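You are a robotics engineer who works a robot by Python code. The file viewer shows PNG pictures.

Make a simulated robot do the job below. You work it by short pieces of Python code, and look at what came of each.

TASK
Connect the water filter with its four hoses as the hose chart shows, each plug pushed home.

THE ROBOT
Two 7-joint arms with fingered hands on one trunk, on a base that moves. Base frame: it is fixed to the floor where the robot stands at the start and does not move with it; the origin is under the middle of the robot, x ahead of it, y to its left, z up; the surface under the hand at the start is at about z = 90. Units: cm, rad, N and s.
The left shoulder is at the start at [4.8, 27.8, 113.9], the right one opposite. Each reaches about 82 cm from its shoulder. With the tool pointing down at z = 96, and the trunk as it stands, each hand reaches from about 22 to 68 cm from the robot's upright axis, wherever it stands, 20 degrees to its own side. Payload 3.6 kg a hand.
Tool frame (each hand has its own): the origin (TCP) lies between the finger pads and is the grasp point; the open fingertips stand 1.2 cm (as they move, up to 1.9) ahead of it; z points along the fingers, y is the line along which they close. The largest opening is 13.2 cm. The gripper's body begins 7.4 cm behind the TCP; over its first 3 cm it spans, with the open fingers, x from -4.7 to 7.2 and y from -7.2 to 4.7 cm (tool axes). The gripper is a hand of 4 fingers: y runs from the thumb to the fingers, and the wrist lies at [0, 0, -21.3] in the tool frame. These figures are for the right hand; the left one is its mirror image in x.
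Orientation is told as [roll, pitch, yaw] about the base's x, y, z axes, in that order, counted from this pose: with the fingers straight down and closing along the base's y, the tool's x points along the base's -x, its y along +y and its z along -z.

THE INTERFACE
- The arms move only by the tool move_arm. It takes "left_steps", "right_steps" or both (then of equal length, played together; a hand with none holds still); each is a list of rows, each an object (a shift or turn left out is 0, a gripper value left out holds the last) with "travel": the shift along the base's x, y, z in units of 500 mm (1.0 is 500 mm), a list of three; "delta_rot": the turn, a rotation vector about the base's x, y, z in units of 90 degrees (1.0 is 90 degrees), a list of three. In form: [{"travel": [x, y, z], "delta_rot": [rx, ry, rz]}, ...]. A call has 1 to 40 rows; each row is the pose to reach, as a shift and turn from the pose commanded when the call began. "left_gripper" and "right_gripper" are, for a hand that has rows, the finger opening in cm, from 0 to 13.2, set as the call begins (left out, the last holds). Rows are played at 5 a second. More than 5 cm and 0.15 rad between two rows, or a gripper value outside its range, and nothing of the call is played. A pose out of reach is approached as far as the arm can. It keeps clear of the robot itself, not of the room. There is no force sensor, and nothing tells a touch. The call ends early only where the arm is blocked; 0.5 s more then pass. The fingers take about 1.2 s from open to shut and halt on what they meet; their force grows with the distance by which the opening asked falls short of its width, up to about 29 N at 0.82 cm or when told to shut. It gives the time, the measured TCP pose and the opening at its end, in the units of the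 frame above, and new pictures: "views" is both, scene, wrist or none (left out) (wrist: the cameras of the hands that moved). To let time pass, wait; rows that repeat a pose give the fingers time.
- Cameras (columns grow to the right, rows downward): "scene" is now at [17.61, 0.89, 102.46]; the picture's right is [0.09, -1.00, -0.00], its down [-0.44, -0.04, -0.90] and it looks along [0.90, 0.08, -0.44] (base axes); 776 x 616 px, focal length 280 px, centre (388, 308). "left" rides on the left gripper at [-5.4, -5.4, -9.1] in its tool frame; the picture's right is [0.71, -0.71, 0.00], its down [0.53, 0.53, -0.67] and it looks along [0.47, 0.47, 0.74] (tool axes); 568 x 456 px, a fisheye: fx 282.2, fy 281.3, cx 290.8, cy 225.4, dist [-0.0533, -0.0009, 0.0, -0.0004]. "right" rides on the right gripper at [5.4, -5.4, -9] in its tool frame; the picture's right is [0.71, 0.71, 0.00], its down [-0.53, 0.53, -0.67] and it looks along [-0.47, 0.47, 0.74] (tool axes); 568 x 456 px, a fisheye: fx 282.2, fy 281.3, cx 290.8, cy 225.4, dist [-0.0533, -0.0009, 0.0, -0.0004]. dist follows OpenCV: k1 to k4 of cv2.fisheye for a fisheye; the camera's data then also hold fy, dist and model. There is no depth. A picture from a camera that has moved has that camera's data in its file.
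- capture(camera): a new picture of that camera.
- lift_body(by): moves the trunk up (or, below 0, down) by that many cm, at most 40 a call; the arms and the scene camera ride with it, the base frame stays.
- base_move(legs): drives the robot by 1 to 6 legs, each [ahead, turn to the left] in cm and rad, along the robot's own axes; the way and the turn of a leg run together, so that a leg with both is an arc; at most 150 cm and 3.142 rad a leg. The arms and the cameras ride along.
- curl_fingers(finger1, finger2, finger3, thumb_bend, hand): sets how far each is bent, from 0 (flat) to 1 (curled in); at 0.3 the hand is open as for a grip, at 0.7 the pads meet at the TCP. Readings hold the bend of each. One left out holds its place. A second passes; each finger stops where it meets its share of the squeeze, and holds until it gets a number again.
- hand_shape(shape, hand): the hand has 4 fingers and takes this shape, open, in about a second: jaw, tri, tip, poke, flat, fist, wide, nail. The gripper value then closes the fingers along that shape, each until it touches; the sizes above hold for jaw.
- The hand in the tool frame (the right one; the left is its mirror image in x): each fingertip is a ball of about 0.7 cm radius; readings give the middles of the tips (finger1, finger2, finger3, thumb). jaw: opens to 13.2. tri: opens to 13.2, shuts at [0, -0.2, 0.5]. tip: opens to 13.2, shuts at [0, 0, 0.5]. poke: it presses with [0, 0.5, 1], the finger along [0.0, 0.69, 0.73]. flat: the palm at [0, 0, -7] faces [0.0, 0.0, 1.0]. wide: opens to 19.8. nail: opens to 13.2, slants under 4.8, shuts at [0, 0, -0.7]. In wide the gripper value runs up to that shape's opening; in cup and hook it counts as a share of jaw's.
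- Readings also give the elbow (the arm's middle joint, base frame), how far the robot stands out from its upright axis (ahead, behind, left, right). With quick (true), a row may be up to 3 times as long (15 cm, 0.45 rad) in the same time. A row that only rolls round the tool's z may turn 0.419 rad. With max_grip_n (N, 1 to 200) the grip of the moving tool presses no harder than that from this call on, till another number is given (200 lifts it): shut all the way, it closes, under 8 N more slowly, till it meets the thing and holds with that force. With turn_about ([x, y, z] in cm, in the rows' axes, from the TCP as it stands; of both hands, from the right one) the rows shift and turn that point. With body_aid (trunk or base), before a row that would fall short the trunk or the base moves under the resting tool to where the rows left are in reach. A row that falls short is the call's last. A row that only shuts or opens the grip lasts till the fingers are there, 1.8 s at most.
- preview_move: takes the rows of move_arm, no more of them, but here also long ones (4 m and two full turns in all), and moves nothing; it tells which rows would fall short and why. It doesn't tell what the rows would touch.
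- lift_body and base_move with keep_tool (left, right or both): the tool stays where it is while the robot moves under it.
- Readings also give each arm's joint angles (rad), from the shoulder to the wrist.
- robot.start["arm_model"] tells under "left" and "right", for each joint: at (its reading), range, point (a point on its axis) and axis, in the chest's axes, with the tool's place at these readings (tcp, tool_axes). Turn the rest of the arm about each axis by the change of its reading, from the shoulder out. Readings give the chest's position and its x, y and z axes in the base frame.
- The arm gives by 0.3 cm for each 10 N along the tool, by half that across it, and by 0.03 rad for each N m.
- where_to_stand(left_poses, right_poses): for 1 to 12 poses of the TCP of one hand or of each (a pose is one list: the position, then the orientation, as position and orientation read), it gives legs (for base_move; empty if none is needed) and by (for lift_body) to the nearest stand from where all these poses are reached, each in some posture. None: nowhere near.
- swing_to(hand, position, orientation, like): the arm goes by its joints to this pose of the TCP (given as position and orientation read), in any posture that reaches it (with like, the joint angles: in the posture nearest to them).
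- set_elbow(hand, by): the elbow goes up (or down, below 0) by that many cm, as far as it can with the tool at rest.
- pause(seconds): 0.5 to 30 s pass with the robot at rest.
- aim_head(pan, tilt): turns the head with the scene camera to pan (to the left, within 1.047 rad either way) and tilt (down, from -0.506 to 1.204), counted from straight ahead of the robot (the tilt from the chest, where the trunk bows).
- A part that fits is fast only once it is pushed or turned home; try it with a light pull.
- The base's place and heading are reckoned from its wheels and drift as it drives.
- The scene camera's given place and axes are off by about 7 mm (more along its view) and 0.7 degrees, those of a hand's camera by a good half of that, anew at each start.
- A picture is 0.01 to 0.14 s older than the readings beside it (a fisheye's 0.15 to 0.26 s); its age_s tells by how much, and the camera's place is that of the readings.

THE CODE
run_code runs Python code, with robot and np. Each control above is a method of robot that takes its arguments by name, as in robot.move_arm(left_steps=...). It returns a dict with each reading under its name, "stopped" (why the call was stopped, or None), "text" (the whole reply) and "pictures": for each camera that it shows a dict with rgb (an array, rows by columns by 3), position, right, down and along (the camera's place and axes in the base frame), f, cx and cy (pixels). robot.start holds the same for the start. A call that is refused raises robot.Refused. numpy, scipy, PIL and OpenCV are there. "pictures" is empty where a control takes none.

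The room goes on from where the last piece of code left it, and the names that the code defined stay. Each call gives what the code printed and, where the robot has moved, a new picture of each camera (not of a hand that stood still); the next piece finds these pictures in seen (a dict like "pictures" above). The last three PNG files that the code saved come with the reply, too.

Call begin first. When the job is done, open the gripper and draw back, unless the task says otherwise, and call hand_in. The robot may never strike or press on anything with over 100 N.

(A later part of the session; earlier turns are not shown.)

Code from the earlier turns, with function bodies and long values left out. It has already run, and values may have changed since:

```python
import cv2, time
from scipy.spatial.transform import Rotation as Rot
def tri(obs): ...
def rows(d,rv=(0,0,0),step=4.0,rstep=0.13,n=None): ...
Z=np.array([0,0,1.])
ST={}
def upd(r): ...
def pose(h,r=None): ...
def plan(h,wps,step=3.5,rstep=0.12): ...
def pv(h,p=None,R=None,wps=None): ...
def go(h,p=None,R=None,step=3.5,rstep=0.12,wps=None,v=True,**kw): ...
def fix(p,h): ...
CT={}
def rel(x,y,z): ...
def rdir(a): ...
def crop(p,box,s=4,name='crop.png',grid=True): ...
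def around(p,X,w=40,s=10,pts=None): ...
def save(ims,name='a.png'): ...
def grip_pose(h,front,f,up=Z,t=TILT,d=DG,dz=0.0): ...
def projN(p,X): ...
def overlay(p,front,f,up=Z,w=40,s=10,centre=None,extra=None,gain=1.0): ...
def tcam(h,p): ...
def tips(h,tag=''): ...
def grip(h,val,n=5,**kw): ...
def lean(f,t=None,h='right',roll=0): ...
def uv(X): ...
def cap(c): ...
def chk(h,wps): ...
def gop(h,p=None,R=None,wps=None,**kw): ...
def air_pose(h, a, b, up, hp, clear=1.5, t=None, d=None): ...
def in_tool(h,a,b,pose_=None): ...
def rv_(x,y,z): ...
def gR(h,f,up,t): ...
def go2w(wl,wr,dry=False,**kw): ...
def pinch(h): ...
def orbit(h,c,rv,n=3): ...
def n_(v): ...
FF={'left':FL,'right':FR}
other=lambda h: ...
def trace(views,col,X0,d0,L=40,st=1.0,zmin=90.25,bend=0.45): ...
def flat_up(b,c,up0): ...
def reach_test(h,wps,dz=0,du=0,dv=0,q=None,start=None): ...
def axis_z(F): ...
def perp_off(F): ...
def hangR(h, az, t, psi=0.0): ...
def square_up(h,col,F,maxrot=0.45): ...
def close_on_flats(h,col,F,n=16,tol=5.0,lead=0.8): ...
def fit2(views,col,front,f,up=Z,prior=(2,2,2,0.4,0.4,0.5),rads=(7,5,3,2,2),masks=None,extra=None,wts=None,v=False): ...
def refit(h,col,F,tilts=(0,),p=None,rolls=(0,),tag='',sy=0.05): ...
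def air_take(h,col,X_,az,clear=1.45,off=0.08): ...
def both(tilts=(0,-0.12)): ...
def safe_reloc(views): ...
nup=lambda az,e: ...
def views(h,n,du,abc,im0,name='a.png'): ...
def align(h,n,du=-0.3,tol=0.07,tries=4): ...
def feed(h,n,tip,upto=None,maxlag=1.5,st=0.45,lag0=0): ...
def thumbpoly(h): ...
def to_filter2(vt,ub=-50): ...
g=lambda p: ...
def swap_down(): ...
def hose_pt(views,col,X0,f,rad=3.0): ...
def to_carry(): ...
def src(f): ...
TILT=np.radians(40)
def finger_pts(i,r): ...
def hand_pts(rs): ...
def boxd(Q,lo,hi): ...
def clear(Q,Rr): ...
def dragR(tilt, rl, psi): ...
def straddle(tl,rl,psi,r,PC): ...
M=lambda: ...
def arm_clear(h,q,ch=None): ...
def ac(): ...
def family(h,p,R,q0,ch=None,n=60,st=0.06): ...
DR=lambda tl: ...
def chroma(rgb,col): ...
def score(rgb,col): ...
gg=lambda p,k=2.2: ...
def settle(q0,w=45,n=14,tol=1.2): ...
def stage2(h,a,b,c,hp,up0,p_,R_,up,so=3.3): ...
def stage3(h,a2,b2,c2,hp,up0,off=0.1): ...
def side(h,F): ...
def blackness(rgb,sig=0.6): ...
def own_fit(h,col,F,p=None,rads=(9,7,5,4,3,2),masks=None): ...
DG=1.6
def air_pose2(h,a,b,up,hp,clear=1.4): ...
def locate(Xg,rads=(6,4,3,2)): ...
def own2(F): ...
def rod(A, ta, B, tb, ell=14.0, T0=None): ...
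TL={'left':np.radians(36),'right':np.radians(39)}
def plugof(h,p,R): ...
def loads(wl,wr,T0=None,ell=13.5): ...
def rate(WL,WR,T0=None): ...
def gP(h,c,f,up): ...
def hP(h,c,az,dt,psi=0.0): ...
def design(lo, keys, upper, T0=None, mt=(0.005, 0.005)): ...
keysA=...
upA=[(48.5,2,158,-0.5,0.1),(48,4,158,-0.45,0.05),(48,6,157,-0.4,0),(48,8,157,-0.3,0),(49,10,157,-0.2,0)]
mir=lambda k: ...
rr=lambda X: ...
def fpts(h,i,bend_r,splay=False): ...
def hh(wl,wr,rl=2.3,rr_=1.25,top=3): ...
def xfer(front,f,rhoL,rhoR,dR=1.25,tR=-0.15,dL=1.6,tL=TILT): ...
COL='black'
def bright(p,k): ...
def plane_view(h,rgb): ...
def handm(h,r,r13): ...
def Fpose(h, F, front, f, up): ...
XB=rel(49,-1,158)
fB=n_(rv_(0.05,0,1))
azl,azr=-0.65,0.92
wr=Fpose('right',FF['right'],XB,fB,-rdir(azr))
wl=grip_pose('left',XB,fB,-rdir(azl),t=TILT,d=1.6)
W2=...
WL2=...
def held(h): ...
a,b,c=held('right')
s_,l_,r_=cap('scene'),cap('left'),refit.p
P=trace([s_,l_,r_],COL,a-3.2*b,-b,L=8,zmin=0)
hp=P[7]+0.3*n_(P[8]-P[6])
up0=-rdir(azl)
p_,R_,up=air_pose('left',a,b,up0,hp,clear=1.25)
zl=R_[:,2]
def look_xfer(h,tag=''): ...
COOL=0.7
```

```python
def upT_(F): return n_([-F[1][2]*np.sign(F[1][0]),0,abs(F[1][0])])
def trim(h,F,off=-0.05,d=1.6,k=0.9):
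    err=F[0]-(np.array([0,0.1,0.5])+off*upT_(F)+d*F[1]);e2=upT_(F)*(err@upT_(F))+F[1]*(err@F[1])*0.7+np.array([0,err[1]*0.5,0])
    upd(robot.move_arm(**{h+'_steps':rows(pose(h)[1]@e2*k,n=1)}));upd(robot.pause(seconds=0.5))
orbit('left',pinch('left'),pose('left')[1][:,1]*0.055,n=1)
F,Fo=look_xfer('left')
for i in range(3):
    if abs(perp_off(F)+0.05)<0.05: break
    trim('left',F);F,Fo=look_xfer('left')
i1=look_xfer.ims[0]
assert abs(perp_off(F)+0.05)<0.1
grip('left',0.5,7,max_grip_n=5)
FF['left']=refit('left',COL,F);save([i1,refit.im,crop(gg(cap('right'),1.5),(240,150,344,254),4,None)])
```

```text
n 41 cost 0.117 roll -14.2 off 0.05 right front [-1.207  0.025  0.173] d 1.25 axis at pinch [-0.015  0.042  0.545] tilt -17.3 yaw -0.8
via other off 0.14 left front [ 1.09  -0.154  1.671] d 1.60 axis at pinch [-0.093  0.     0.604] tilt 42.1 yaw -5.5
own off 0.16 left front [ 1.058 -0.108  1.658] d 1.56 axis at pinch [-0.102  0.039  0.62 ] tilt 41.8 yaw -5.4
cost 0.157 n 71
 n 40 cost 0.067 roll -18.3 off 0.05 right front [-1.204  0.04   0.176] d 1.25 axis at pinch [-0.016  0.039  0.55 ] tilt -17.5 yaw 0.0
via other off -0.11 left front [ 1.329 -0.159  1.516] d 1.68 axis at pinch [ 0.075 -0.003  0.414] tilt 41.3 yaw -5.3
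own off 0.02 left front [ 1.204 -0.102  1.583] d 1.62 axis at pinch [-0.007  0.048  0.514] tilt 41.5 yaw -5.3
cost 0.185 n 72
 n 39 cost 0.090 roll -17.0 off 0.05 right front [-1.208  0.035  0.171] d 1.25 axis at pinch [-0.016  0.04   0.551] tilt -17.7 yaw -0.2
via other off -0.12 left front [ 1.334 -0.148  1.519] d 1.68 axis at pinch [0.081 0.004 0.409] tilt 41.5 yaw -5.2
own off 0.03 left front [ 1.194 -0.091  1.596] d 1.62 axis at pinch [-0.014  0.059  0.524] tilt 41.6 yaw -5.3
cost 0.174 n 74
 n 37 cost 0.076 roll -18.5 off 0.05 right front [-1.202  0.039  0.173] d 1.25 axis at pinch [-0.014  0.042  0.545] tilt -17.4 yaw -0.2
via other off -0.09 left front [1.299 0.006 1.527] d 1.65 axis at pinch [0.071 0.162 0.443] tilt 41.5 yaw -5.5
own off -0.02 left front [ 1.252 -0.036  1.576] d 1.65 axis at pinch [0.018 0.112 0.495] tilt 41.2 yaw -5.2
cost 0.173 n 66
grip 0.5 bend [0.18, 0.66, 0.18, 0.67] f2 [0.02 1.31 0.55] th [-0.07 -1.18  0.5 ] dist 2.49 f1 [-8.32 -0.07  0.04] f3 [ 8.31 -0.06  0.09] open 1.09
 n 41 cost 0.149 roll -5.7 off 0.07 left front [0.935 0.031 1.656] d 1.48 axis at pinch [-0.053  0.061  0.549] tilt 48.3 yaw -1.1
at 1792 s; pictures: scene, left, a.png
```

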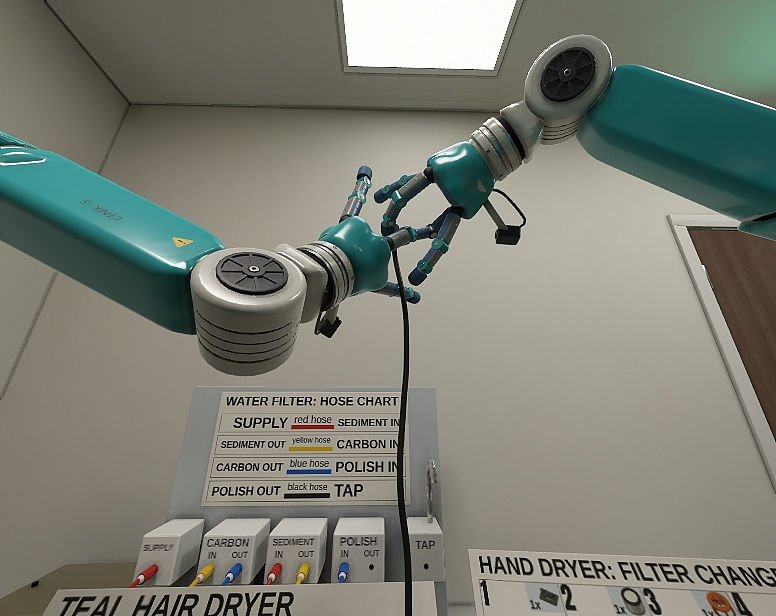

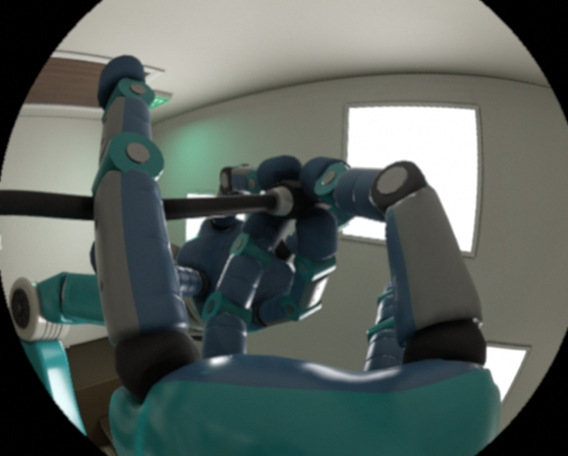

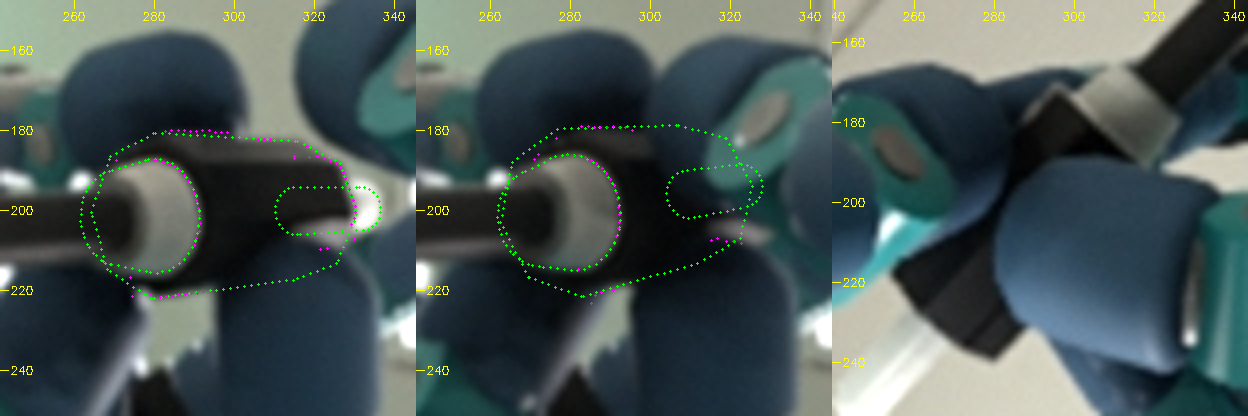

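```python
import inspect
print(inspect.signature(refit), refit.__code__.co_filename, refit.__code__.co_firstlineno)
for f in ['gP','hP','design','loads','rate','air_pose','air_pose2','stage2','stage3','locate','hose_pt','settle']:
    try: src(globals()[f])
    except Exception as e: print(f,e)
print(keysA,upA,TL)
```

```text
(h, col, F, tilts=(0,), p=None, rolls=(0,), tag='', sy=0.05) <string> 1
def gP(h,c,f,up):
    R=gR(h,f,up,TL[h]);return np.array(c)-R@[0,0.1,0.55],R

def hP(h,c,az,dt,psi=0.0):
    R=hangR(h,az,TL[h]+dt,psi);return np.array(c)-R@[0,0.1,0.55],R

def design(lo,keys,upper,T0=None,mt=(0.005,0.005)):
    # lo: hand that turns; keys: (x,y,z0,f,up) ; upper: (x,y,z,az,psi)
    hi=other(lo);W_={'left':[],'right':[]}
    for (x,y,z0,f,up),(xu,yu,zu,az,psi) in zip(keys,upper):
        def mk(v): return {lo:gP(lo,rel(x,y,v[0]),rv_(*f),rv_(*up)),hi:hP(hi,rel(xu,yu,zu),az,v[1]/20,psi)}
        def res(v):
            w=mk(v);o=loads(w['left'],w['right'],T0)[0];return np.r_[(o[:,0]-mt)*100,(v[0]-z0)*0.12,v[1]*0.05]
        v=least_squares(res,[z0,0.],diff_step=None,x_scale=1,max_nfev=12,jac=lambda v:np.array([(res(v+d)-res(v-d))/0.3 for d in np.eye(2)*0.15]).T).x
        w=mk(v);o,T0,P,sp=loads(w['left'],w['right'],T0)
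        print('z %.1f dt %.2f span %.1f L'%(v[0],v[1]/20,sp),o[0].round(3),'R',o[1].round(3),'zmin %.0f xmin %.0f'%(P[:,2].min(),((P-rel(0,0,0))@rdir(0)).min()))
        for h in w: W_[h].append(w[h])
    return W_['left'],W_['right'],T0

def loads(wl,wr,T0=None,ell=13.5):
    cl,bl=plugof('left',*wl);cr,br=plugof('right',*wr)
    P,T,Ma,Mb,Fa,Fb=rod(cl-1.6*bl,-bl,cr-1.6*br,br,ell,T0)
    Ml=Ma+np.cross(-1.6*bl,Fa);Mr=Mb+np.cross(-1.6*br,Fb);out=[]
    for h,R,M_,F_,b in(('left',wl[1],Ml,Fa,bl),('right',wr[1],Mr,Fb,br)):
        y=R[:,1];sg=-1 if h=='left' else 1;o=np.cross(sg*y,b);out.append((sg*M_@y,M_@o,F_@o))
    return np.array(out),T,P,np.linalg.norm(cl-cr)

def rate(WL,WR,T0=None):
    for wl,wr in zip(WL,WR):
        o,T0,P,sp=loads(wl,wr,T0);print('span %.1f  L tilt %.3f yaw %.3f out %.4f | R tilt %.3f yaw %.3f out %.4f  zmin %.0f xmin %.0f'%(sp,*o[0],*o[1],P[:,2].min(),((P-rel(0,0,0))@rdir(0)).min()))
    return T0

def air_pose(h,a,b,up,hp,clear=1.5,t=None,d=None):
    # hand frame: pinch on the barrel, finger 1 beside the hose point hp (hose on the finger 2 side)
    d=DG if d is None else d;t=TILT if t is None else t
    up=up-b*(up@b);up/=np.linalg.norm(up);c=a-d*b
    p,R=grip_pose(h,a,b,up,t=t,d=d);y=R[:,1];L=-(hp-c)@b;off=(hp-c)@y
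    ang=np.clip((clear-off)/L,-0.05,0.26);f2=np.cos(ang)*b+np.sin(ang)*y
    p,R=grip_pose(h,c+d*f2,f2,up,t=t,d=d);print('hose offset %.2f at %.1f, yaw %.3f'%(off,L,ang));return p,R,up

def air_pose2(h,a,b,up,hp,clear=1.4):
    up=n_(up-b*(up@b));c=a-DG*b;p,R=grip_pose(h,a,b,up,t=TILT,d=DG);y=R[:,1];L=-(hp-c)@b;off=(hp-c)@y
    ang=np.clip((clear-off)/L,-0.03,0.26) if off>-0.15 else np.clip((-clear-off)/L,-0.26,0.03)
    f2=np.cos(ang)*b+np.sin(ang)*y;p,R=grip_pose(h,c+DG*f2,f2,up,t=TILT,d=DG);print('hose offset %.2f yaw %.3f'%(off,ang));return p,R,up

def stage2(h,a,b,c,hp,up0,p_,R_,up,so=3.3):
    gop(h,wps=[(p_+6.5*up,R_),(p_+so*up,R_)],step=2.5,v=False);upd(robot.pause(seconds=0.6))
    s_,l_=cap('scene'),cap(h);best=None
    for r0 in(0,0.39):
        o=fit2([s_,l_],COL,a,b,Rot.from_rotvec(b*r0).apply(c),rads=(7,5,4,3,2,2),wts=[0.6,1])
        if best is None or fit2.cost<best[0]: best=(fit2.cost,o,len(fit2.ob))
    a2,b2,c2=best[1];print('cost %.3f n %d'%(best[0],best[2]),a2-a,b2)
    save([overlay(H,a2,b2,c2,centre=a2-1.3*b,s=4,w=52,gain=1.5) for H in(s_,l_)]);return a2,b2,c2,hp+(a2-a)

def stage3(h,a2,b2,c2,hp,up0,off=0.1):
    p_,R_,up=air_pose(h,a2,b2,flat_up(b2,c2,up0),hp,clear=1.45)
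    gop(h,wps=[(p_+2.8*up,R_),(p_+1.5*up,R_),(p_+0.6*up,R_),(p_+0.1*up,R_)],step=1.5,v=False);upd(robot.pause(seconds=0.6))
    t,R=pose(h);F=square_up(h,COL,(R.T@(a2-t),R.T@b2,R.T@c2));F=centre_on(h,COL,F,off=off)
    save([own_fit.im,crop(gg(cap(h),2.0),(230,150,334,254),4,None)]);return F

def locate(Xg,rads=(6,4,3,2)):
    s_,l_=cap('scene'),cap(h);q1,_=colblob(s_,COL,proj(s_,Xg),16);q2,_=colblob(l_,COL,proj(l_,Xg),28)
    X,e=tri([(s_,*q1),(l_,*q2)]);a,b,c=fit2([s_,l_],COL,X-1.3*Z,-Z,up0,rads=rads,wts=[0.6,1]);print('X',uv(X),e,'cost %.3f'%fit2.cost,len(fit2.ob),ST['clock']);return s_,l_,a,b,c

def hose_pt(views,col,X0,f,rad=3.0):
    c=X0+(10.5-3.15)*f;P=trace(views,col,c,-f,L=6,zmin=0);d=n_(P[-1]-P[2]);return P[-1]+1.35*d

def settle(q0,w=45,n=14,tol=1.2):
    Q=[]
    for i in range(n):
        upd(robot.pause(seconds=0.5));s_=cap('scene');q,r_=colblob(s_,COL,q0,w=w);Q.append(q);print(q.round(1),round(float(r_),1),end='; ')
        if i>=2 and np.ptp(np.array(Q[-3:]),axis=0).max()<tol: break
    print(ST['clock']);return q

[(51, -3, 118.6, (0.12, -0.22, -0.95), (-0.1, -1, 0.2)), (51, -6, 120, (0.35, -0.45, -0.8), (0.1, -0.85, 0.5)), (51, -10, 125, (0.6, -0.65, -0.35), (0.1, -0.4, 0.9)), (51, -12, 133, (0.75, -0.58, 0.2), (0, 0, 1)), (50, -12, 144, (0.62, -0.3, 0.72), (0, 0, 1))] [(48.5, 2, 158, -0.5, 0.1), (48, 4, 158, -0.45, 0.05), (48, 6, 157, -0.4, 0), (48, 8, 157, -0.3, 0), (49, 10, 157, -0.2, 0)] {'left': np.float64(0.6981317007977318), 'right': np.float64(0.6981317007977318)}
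at 1792 s; pictures: none, as the robot has not moved
```

```python
tips('left');tips('right')
print('F',F[0],F[1],'off %.2f'%perp_off(F))
grip('left',0.0,n=3,max_grip_n=12)
tips('right')
s_=cap('scene');l_=cap('left');r_=cap('right')
tl,Rl=pose('left')
save([overlay(s_,tl+Rl@F[0],Rl@F[1],Rl@F[2],w=40,s=5,centre=pinch('left'),gain=1.2),crop(gg(l_,1.6),(230,150,334,254),4,None),crop(gg(r_,1.6),(230,150,334,254),4,None)])
```

```text
bend [0.18, 0.66, 0.18, 0.67] f2 [0.02 1.31 0.55] th [-0.07 -1.18  0.5 ] dist 2.49 f1 [-8.32 -0.07  0.04] f3 [ 8.31 -0.06  0.09] open 1.09
 bend [0.27, 0.68, 0.27, 0.67] f2 [-0.06  1.08  0.53] th [ 0.03 -1.19  0.49] dist 2.27 f1 [7.69 0.   0.38] f3 [-7.61 -0.04  0.41] open 1.03
F [ 1.252 -0.036  1.576] [ 0.749 -0.09   0.656] off -0.02
grip 0.0 bend [0.18, 0.67, 0.19, 0.66] f2 [0.02 1.31 0.55] th [-0.03 -1.03  0.47] dist 2.34 f1 [-8.42 -0.01  0.11] f3 [ 8.15 -0.01  0.24] open 1.15
 bend [0.27, 0.68, 0.27, 0.67] f2 [-0.06  1.08  0.53] th [ 0.03 -1.19  0.49] dist 2.27 f1 [7.69 0.   0.38] f3 [-7.61 -0.04  0.41] open 1.03
Traceback (most recent call last):
  File "code300", line 7, in <module>
    save([overlay(s_,tl+Rl@F[0],Rl@F[1],Rl@F[2],w=40,s=5,centre=pinch('left'),gain=1.2),crop(gg(l_,1.6),(230,150,334,254),4,None),crop(gg(r_,1.6),(230,150,334,254),4,None)])
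    ~~~~^^^^^^^^^^^^^^^^^^^^^^^^^^^^^^^^^^^^^^^^^^^^^^^^^^^^^^^^^^^^^^^^^^^^^^^^^^^^^^^^^^^^^^^^^^^^^^^^^^^^^^^^^^^^^^^^^^^^^^^^^^^^^^^^^^^^^^^^^^^^^^^^^^^^^^^^^^^^^^^^^^^^^
  File "code28", line 21, in save
    def save(ims,name='a.png'): Image.fromarray(np.hstack(ims)).save(name)
                                                ~~~~~~~~~^^^^^
ValueError: all the input array dimensions except for the concatenation axis must match exactly, but along dimension 0, the array at index 0 has size 400 and the array at index 1 has size 416
at 1793 s; pictures: scene
```

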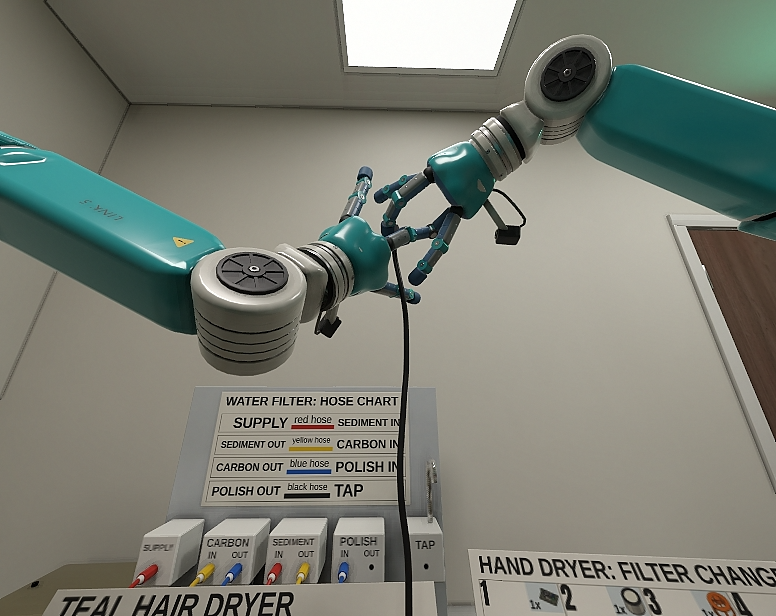

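```python
save([overlay(s_,tl+Rl@F[0],Rl@F[1],Rl@F[2],w=52,s=4,centre=pinch('left'),gain=1.2),crop(gg(l_,1.6),(230,150,334,254),4,None),crop(gg(r_,1.6),(230,150,334,254),4,None)])
print(uv(pinch('left')),uv(pinch('right')),pinch('left')-pinch('right'))
```

```text
[  6.197  83.987 156.45 ] [  6.037  84.075 156.815] [ 0.123 -0.135 -0.365]
at 1793 s; pictures: a.png
```

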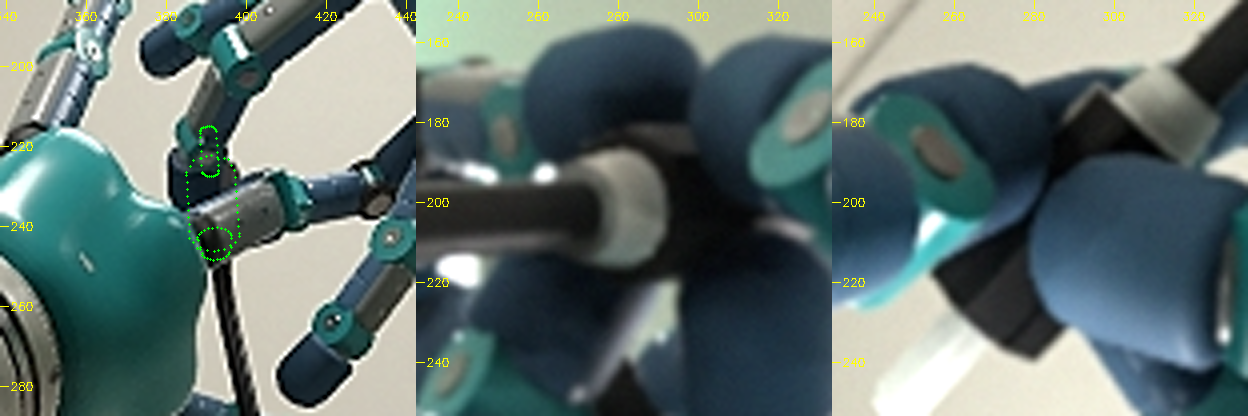

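```python
F0=F
grip('right',2.6,n=5)
upd(robot.pause(seconds=0.5));tips('left')
l_=cap('left');r_=cap('right')
save([crop(gg(l_,1.6),(230,150,334,254),4,None),crop(gg(r_,1.6),(230,150,334,254),4,None)])
tr,Rr=pose('right')
for s in (0,1,2,3,4,6,9): print(s,hh(pose('left'),(tr-s*Rr[:,2],Rr),rl=1.2,rr_=2.0))
```

```text
grip 2.6 bend [0.06, 0.62, 0.05, 0.62] f2 [-0.07  2.    0.58] th [ 0.   -1.98  0.46] dist 3.98 f1 [ 9.67 -0.02 -0.9 ] f3 [-9.57  0.05 -0.93] open 2.61
 bend [0.17, 0.67, 0.2, 0.66] f2 [0.03 1.2  0.49] th [-0.03 -1.03  0.47] dist 2.23 f1 [-8.39  0.02 -0.03] f3 [ 8.11 -0.01  0.26] open 1.15
0 [(0.7, 'f2', 'th'), (0.79, 'th', 'th'), (0.8, 'f2', 'f2')]
1 [(0.54, 'f2', 'th'), (0.58, 'f2', 'f2'), (1.49, 'th', 'th')]
2 [(0.67, 'f2', 'f2'), (0.83, 'f2', 'th'), (2.31, 'th', 'th')]
3 [(1.04, 'f2', 'f2'), (1.44, 'f2', 'th'), (2.93, 'f2', 'f1')]
4 [(1.61, 'f2', 'f2'), (2.21, 'f2', 'th'), (3.18, 'f2', 'f1')]
6 [(3.2, 'f2', 'f2'), (3.83, 'f2', 'th'), (4.2, 'f2', 'f1')]
9 [(5.91, 'f2', 'f2'), (6.38, 'f2', 'th'), (6.45, 'f2', 'f1')]
at 1795 s; pictures: scene, right, a.png
```

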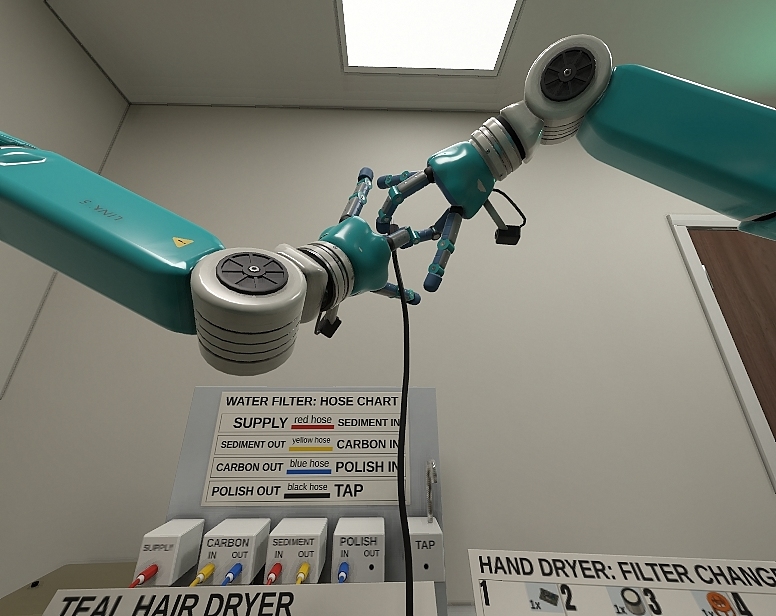

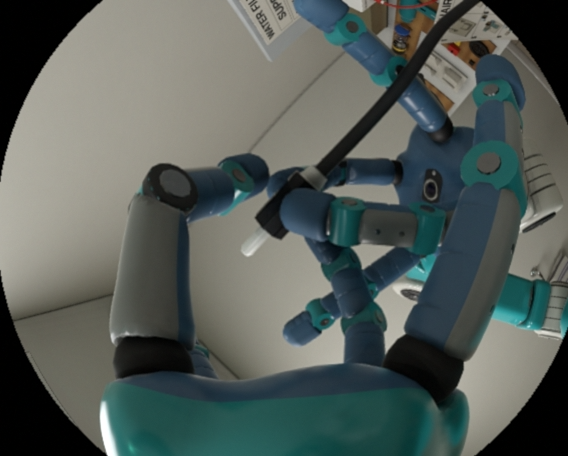

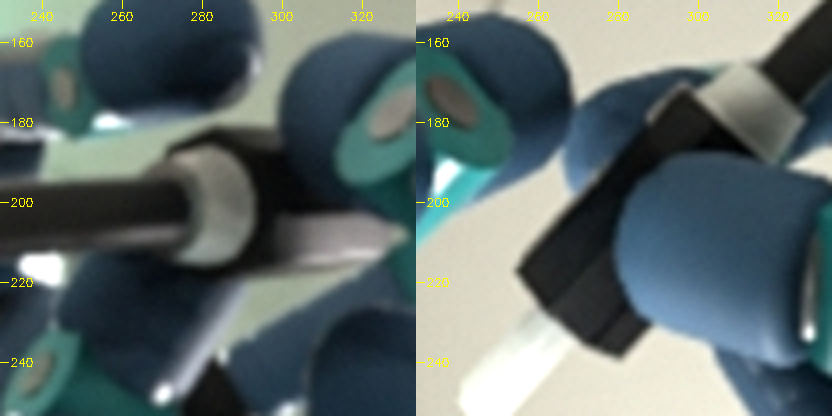

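```python
tr,Rr=pose('right')
gop('right',wps=[(tr-s*Rr[:,2],Rr) for s in (0.7,1.5,2.5,4,6,9,12)],step=2.5)
upd(robot.pause(seconds=0.5));tips('left')
COOL=0.5
FF['left']=refit('left',COL,F0);F=FF['left'];print('off %.2f'%perp_off(F),'cost %.3f'%fit2.cost,len(fit2.ob))
r_=cap('right');a,b,c=held('left')
save([refit.im]);save([overlay(r_,a,b,c,w=52,s=4,gain=1.3,centre=pinch('left')),crop(gg(cap('left'),1.6),(230,150,334,254),4,None)],'b.png')
```

```text
right uvz [ -0.848  74.631 161.16 ] rpy [-0.006 -1.206  0.916] q [ 1.583  1.004 -0.384  1.883  1.599 -1.29  -1.105] elb [-15.838  39.807 147.49 ] stop None
 bend [0.17, 0.67, 0.2, 0.66] f2 [0.03 1.2  0.49] th [-0.03 -1.03  0.47] dist 2.23 f1 [-8.39  0.02 -0.03] f3 [ 8.11 -0.01  0.26] open 1.15
 n 57 cost 0.068 roll -20.4 off -0.00 left front [ 1.321 -0.019  1.662] d 1.76 axis at pinch [0.008 0.112 0.503] tilt 41.4 yaw -4.3
off -0.00 cost 0.068 57
at 1798 s; pictures: scene, right, a.png, b.png
```

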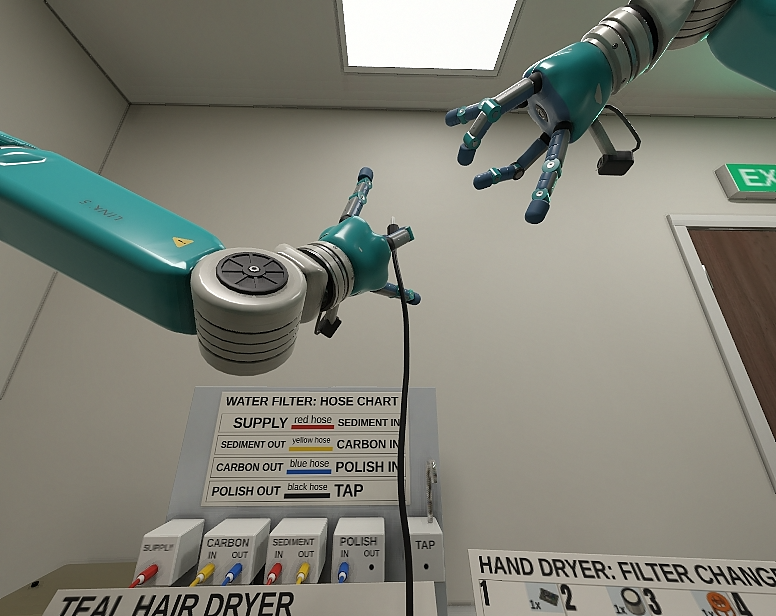

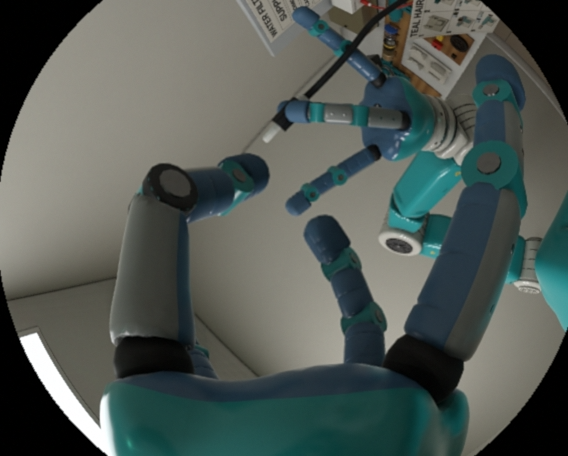

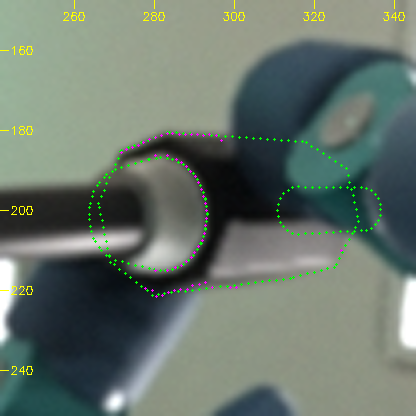

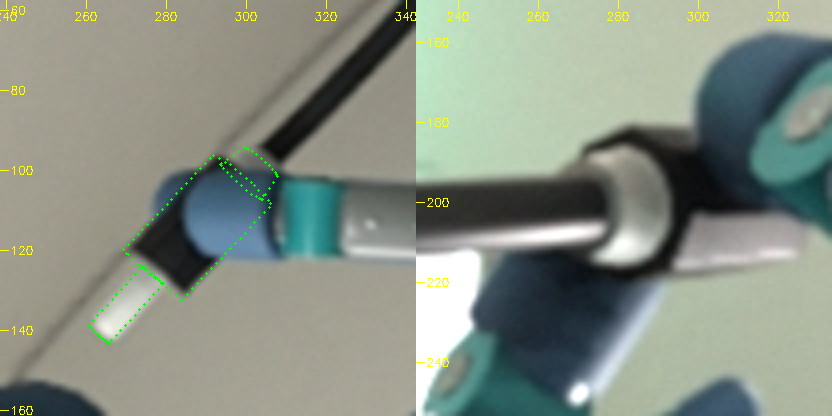

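```python
import linecache
hits=[]
for i in range(230,305):
    L=linecache.getlines('code%d'%i)
    s=''.join(L)
    if any(k in s for k in('stage2(','air_pose2(','stage3(','locate(','own2(','keysA')): hits.append((i,len(s)))
print(hits)
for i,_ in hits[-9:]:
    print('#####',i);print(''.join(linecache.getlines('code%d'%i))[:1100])
```

```text
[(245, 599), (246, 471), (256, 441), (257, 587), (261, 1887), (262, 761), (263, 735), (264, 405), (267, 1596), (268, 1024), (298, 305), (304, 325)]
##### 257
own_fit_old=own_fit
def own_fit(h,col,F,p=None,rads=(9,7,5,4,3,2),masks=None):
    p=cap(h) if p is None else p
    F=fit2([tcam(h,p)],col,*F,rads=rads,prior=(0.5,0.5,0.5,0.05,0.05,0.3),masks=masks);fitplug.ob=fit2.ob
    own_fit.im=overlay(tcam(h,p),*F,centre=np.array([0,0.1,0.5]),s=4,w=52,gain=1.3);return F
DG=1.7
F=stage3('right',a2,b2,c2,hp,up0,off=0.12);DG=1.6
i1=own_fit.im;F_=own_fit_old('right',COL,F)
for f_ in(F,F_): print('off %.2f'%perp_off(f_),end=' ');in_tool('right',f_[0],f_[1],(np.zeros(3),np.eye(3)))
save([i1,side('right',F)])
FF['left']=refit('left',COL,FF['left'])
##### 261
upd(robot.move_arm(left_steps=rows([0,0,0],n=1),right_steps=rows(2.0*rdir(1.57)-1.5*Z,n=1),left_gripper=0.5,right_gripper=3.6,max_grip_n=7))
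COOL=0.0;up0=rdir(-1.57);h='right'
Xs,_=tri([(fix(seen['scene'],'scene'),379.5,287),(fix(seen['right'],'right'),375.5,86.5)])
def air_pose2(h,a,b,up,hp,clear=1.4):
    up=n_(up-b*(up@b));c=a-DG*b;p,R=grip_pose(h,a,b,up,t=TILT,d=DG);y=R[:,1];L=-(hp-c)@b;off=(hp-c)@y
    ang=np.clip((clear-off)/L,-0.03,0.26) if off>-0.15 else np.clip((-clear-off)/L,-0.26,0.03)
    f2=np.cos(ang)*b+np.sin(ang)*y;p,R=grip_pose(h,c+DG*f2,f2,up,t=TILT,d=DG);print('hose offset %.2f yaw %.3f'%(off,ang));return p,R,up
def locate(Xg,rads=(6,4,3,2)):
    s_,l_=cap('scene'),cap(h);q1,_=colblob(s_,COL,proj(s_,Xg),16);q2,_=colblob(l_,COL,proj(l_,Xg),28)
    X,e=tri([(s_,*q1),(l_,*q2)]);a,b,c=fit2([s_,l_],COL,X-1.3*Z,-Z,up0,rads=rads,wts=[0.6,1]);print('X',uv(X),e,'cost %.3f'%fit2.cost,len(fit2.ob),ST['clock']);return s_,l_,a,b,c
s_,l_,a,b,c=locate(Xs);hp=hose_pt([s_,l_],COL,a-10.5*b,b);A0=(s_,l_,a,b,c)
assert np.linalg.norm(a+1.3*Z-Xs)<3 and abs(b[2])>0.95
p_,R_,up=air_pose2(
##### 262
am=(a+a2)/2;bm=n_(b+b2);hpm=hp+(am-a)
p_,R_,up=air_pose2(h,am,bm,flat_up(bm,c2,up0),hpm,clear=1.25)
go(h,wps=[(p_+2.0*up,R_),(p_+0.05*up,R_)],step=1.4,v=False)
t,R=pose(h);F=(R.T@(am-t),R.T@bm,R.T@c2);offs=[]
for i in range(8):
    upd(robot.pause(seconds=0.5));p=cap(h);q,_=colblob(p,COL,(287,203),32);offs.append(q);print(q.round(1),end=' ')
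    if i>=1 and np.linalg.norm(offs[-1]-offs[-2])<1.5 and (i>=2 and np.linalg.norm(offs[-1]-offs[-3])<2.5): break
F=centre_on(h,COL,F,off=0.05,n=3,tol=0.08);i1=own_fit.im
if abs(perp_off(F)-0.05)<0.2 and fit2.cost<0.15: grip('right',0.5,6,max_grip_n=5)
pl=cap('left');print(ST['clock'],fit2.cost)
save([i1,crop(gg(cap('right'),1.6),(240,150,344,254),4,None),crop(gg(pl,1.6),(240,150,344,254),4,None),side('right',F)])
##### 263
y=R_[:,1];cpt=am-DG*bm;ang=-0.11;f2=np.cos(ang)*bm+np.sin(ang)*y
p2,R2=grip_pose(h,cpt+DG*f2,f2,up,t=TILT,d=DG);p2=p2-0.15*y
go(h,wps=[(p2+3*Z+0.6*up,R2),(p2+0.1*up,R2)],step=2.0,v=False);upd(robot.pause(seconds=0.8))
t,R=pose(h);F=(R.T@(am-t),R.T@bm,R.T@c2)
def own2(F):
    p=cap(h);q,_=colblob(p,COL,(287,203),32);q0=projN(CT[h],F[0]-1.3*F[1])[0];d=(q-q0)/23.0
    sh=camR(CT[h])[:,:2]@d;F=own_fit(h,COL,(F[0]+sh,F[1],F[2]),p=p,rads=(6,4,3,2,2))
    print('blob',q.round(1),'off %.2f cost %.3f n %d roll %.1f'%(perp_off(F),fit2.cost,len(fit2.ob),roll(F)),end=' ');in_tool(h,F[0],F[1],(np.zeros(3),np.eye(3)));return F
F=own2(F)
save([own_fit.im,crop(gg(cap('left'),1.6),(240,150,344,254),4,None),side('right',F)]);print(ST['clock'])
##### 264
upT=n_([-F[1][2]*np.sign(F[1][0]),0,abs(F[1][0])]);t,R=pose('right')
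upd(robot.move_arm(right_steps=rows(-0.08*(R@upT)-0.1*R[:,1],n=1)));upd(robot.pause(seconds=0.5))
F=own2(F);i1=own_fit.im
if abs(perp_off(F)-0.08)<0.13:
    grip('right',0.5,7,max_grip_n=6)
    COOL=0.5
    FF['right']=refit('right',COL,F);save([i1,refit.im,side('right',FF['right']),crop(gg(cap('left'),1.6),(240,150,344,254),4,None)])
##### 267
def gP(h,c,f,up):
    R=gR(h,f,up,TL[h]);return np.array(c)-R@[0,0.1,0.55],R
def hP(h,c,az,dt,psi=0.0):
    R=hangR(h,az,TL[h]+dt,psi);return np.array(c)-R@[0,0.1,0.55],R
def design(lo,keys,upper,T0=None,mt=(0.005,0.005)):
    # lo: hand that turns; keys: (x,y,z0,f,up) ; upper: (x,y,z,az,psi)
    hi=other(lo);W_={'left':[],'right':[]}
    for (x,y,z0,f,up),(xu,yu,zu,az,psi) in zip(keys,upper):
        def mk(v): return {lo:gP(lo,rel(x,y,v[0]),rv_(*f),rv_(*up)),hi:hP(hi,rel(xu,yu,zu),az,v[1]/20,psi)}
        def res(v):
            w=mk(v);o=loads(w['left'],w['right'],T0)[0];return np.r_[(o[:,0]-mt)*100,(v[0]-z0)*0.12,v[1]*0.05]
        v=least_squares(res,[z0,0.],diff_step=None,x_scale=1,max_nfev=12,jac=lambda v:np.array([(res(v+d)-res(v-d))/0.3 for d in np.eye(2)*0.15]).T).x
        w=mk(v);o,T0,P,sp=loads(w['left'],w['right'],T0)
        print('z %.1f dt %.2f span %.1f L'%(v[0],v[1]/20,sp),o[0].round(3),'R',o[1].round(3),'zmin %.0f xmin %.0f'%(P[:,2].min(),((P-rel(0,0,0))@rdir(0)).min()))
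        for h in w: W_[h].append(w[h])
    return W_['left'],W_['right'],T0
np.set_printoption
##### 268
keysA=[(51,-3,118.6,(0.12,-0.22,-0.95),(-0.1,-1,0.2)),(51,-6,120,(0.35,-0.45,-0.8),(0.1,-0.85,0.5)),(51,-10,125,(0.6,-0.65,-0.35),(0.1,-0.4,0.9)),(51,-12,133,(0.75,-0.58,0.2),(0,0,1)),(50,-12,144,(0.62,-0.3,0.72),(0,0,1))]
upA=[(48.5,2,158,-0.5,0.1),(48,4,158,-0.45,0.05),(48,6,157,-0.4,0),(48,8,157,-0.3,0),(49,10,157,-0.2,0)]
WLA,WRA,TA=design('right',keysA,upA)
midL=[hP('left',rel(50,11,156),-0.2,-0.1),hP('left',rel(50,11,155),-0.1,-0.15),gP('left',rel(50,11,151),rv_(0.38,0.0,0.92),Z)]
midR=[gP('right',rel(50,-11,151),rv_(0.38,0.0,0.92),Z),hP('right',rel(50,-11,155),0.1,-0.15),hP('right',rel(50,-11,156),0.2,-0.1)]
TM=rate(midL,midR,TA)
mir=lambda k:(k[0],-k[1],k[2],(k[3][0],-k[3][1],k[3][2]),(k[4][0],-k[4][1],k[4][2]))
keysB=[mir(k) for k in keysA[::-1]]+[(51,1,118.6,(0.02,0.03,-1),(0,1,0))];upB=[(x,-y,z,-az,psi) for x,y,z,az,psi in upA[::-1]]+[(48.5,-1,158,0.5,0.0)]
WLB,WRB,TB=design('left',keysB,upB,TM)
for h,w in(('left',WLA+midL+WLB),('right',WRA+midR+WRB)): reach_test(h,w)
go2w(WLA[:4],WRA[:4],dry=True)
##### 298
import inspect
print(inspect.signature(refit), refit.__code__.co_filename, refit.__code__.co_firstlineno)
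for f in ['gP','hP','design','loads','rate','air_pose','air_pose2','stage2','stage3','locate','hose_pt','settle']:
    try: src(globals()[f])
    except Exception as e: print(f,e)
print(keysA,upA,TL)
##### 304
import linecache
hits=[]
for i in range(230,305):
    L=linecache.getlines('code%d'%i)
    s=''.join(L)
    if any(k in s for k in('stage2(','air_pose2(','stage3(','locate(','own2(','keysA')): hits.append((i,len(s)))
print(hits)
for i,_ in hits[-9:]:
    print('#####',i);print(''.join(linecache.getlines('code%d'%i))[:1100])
at 1798 s; pictures: none, as the robot has not moved
```

```python
print(rr(pose('right')[0]),rr(pinch('left')))
T_=TILT
wr=[(rel(44,-16,157),gR('right',rv_(0.38,0.0,0.92),Z,0.3)),(rel(47,-17,146),gR('right',rv_(0.62,-0.3,0.72),Z,T_)),(rel(48,-17,136),gR('right',rv_(0.75,-0.58,0.2),Z,T_)),(rel(48,-15,128),gR('right',rv_(0.65,-0.6,-0.3),rv_(0.1,-0.4,0.9),T_)),(rel(48,-14,124),gR('right',rv_(0.35,-0.45,-0.8),rv_(0.1,-0.85,0.5),T_)),grip_pose('right',rel(48,-13,119.5),-Z,rdir(-1.57),t=TILT,d=DG)]
reach_test('right',wr)
for w in wr: print(hh(pose('left'),w,rl=1.2,rr_=2.0,top=1),end=' ')
print(pv('right',wps=wr))
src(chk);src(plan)
```

```text
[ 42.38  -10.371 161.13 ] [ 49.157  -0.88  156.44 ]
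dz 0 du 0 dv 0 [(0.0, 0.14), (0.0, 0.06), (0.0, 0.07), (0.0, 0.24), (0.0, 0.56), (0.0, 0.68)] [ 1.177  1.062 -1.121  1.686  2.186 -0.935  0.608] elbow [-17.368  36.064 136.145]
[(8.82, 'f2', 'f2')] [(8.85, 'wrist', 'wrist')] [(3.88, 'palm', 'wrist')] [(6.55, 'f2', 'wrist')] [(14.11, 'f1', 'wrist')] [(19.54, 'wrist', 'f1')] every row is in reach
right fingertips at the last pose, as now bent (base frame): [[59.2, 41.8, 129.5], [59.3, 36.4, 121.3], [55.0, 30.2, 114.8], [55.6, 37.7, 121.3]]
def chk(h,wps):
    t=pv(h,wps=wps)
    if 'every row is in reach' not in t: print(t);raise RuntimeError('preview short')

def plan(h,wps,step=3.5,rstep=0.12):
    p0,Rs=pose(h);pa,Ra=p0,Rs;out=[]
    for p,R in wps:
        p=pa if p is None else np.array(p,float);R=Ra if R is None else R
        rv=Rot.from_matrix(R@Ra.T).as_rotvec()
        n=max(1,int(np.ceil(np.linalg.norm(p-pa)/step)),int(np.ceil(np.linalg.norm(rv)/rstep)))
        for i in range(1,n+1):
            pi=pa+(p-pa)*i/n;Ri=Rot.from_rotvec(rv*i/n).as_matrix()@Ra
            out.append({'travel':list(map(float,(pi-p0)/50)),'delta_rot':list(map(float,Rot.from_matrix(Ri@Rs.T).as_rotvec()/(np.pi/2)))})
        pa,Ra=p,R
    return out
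at 1798 s; pictures: scene
```

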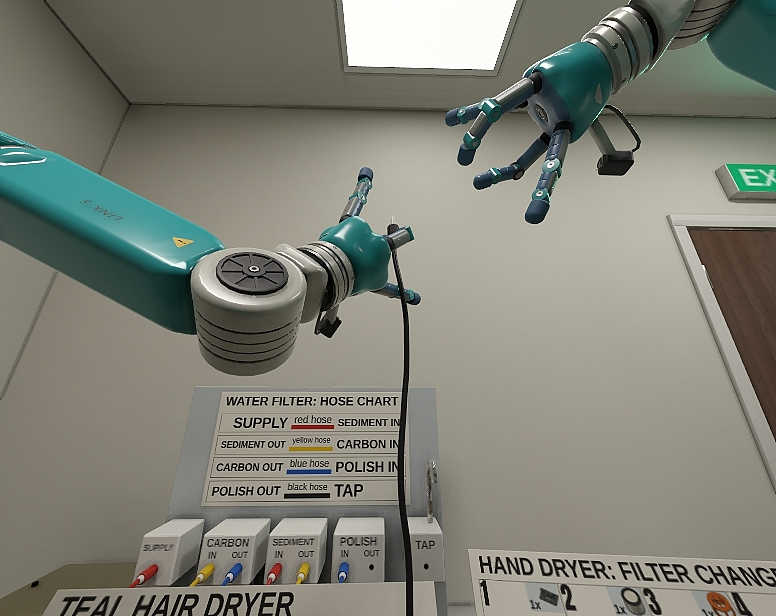

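```python
def path_clear(h,wps,n=4,r_=2.0):
    o=other(h);A=handm(h,r_,9.6);pa,Ra=pose(h);c0=pinch(o);line=np.array([c0-Z*s for s in np.arange(0,44,1.)]);res=[]
    for p,R in wps:
        rv=Rot.from_matrix(R@Ra.T).as_rotvec();m1=m2=99
        for i in range(1,n+1):
            w=(pa+(p-pa)*i/n,Rot.from_rotvec(rv*i/n).as_matrix()@Ra)
            m1=min(m1,(hh(pose('left'),w,rl=1.2,rr_=r_,top=1) if h=='right' else hh(w,pose('right'),rl=r_,rr_=1.2,top=1))[0][0])
            for k,(pts,rad) in A.items(): m2=min(m2,np.linalg.norm((pts@w[1].T+w[0])[:,None]-line[None],axis=2).min()-rad)
        res.append((round(float(m1),1),round(float(m2),1)));pa,Ra=p,R
    print(res)
wr=[(rel(44,-18,157),gR('right',rv_(0.38,0.1,0.92),Z,0.3)),(rel(48,-22,146),gR('right',rv_(0.66,-0.1,0.72),Z,T_)),(rel(49,-23,135),gR('right',rv_(0.9,-0.4,0.1),Z,T_)),(rel(48,-19,128),gR('right',rv_(0.72,-0.5,-0.4),rv_(0.2,-0.45,0.85),T_)),(rel(48,-16,124),gR('right',rv_(0.35,-0.4,-0.82),rv_(0.1,-0.85,0.5),T_)),grip_pose('right',rel(48,-13,119.5),-Z,rdir(-1.57),t=TILT,d=DG)]
reach_test('right',wr);path_clear('right',wr);print(pv('right',wps=wr),len(plan('right',wr,4,0.14)))
```

```text
dz 0 du 0 dv 0 [(0.0, 0.16), (0.0, 0.06), (0.0, 0.06), (0.0, 0.07), (0.0, 0.22), (0.0, 0.45)] [ 0.819  0.745 -0.468  1.669  1.715 -1.382  0.8  ] elbow [-17.901  40.148 124.266]
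[(8.9, 11.8), (11.5, 15.0), (11.5, 15.6), (10.8, 13.3), (13.0, 7.7), (18.1, 6.3)]
every row is in reach
right fingertips at the last pose, as now bent (base frame): [[59.2, 41.8, 129.5], [59.3, 36.4, 121.3], [55.0, 30.2, 114.8], [55.6, 37.7, 121.3]] 32
at 1798 s; pictures: scene
```

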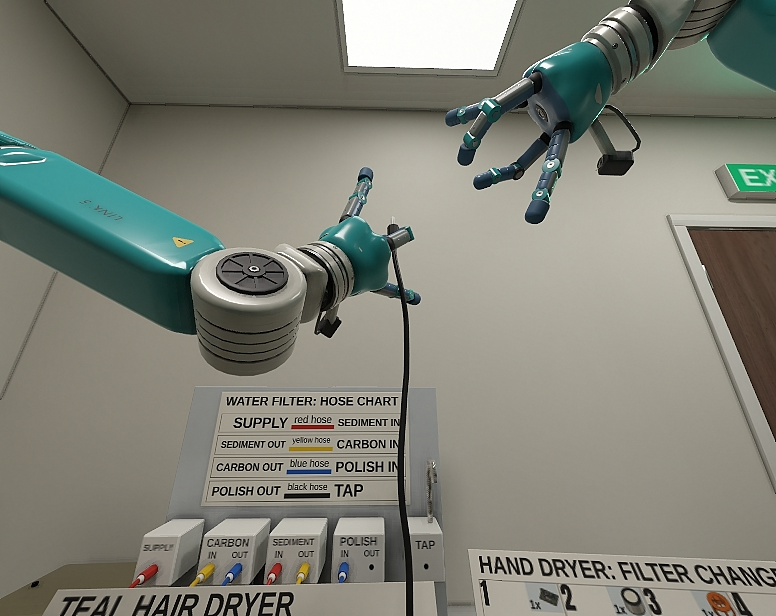

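```python
go('right',wps=wr,step=4,rstep=0.14,right_gripper=3.6)
upd(robot.move_arm(left_steps=rows(1.5*Z,n=4)))
upd(robot.aim_head(pan=0,tilt=0.35))
COOL=0.5;FF['left']=refit('left',COL,FF['left']);save([refit.im])
print(rr(pinch('left')),ST['clock'])
```

```text
right uvz [  4.565  71.445 121.55 ] rpy [-0.005  0.87  -1.598] q [ 0.951  0.925 -0.742  1.684  1.922 -1.164  0.75 ] elb [-17.513  37.11  129.91 ] stop None
 n 55 cost 0.059 roll -20.9 off 0.02 left front [ 1.324 -0.056  1.707] d 1.79 axis at pinch [-0.003  0.113  0.52 ] tilt 41.8 yaw -5.4
[ 49.229  -0.96  157.88 ] 1808.0
at 1808 s; pictures: scene, right, left, a.png
```

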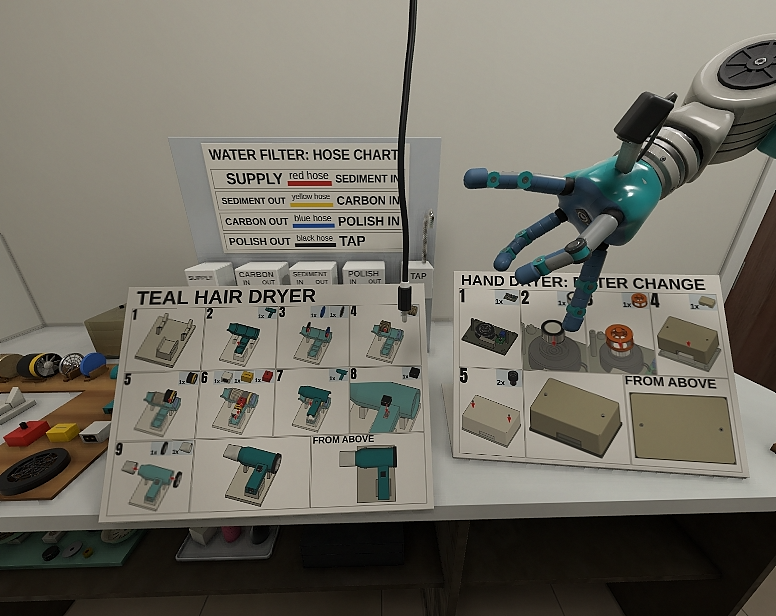

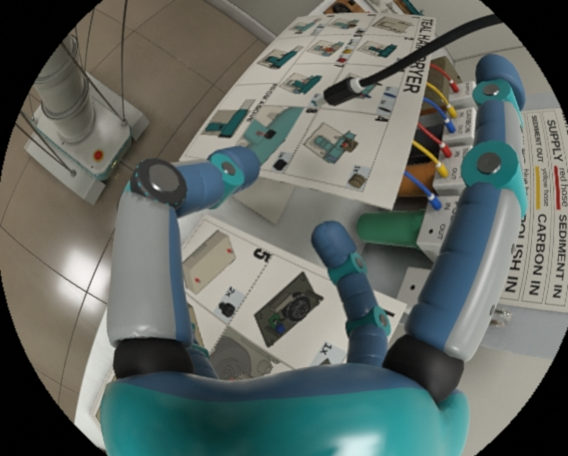

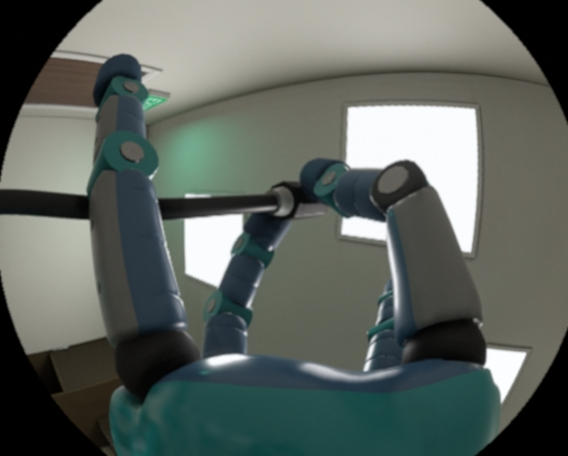

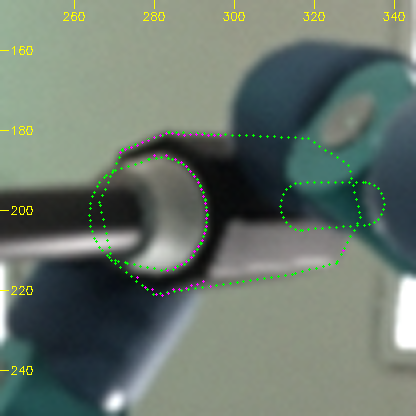

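```python
COOL=0.0;up0=rdir(-1.57);h='right'
Xs,e=tri([(fix(seen['scene'],'scene'),404.5,298),(fix(seen['right'],'right'),343,91)]);print(rr(Xs),e)
s_,l_,a,b,c=locate(Xs);hp=hose_pt([s_,l_],COL,a-10.5*b,b);A0=(s_,l_,a,b,c)
print(rr(a),b,rr(hp))
p_,R_,up=air_pose2(h,a,b,up0,hp)
save([overlay(H,a,b,c,centre=a-1.3*b,s=4,w=52,gain=1.3) for H in(s_,l_)]+[around(H,hp,52,4,[hp]) for H in(s_,l_)],'b.png')
```

```text
[ 48.862  -2.123 117.708] [0.08, 0.08]
X [  5.844  82.7   117.402] [0.09, 0.09] cost 0.033 104 1808.0
[ 48.845  -2.137 116.465] [-0.002 -0.008 -1.   ] [ 48.061  -2.    126.898]
hose offset -0.77 yaw -0.071
at 1808 s; pictures: b.png
```

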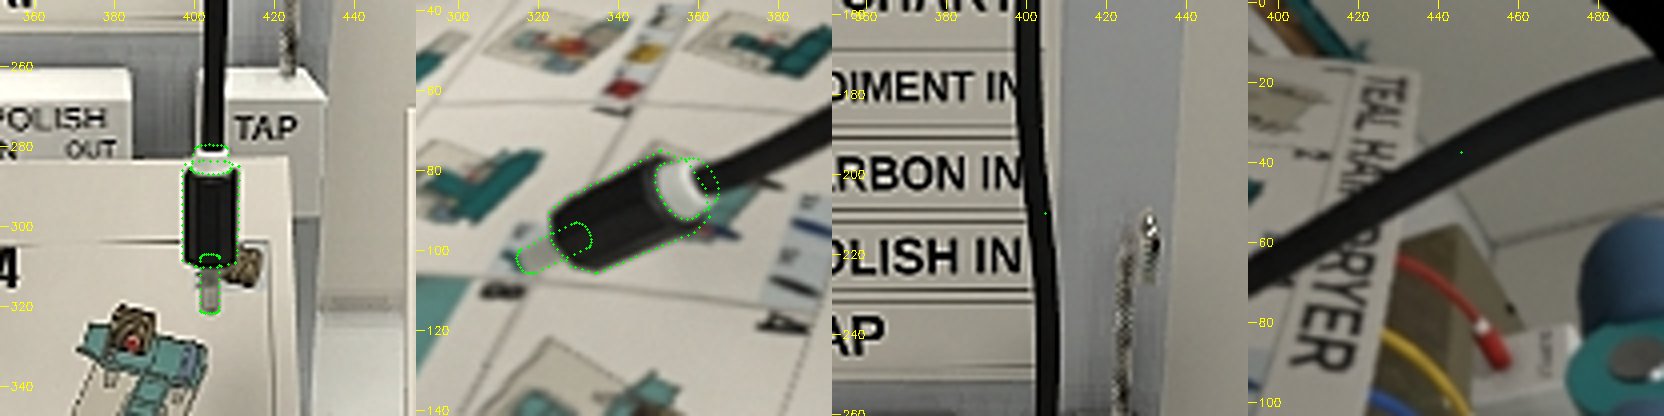

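```python
p_,R_,up=air_pose(h,a,b,flat_up(b,c,up0),hp,clear=1.4)
print('up',up@rdir(0),up@rdir(1.5708))
wps=[(p_+9*up,R_),(p_+6.5*up,R_),(p_+4*up,R_)]
ft=np.array(ST['right_fingertips'])
for w in wps+[(p_,R_)]: print(rr(w[0]+R_@ft[0]),uv(w[0]+R_@ft[2]))
reach_test(h,wps+[(p_,R_)])
gop(h,wps=wps,step=2.5,v=False);upd(robot.pause(seconds=0.6))
s_,l_,a2,b2,c2=locate(a+1.3*Z);A1=(s_,l_,a2,b2,c2);print(a2-a,b2)
save([overlay(H,a2,b2,c2,centre=a2-1.3*b,s=4,w=52,gain=1.3) for H in(s_,l_)],'b.png')
```

```text
hose offset -0.77 at 8.8, yaw 0.245
up -0.19342625978088718 -0.9810796761147805
[ 46.09   -5.444 126.145] [  3.879  66.484 111.995]
[ 46.574  -2.991 126.124] [  4.425  68.924 111.974]
[ 47.057  -0.539 126.103] [  4.971  71.363 111.954]
[ 47.831   3.386 126.071] [  5.844  75.267 111.921]
dz 0 du 0 dv 0 [(0.0, 0.52), (0.0, 0.52), (0.0, 0.55), (0.0, 0.59)] [ 0.987  0.728 -0.92   1.863  1.227 -0.876  1.271] elbow [-14.925  42.296 127.122]
X [  5.904  82.694 117.373] [0.09, 0.09] cost 0.046 137 1810.1
[ 0.121 -0.056 -0.129] [-0.011 -0.015 -1.   ]
at 1810 s; pictures: scene, right, b.png
```

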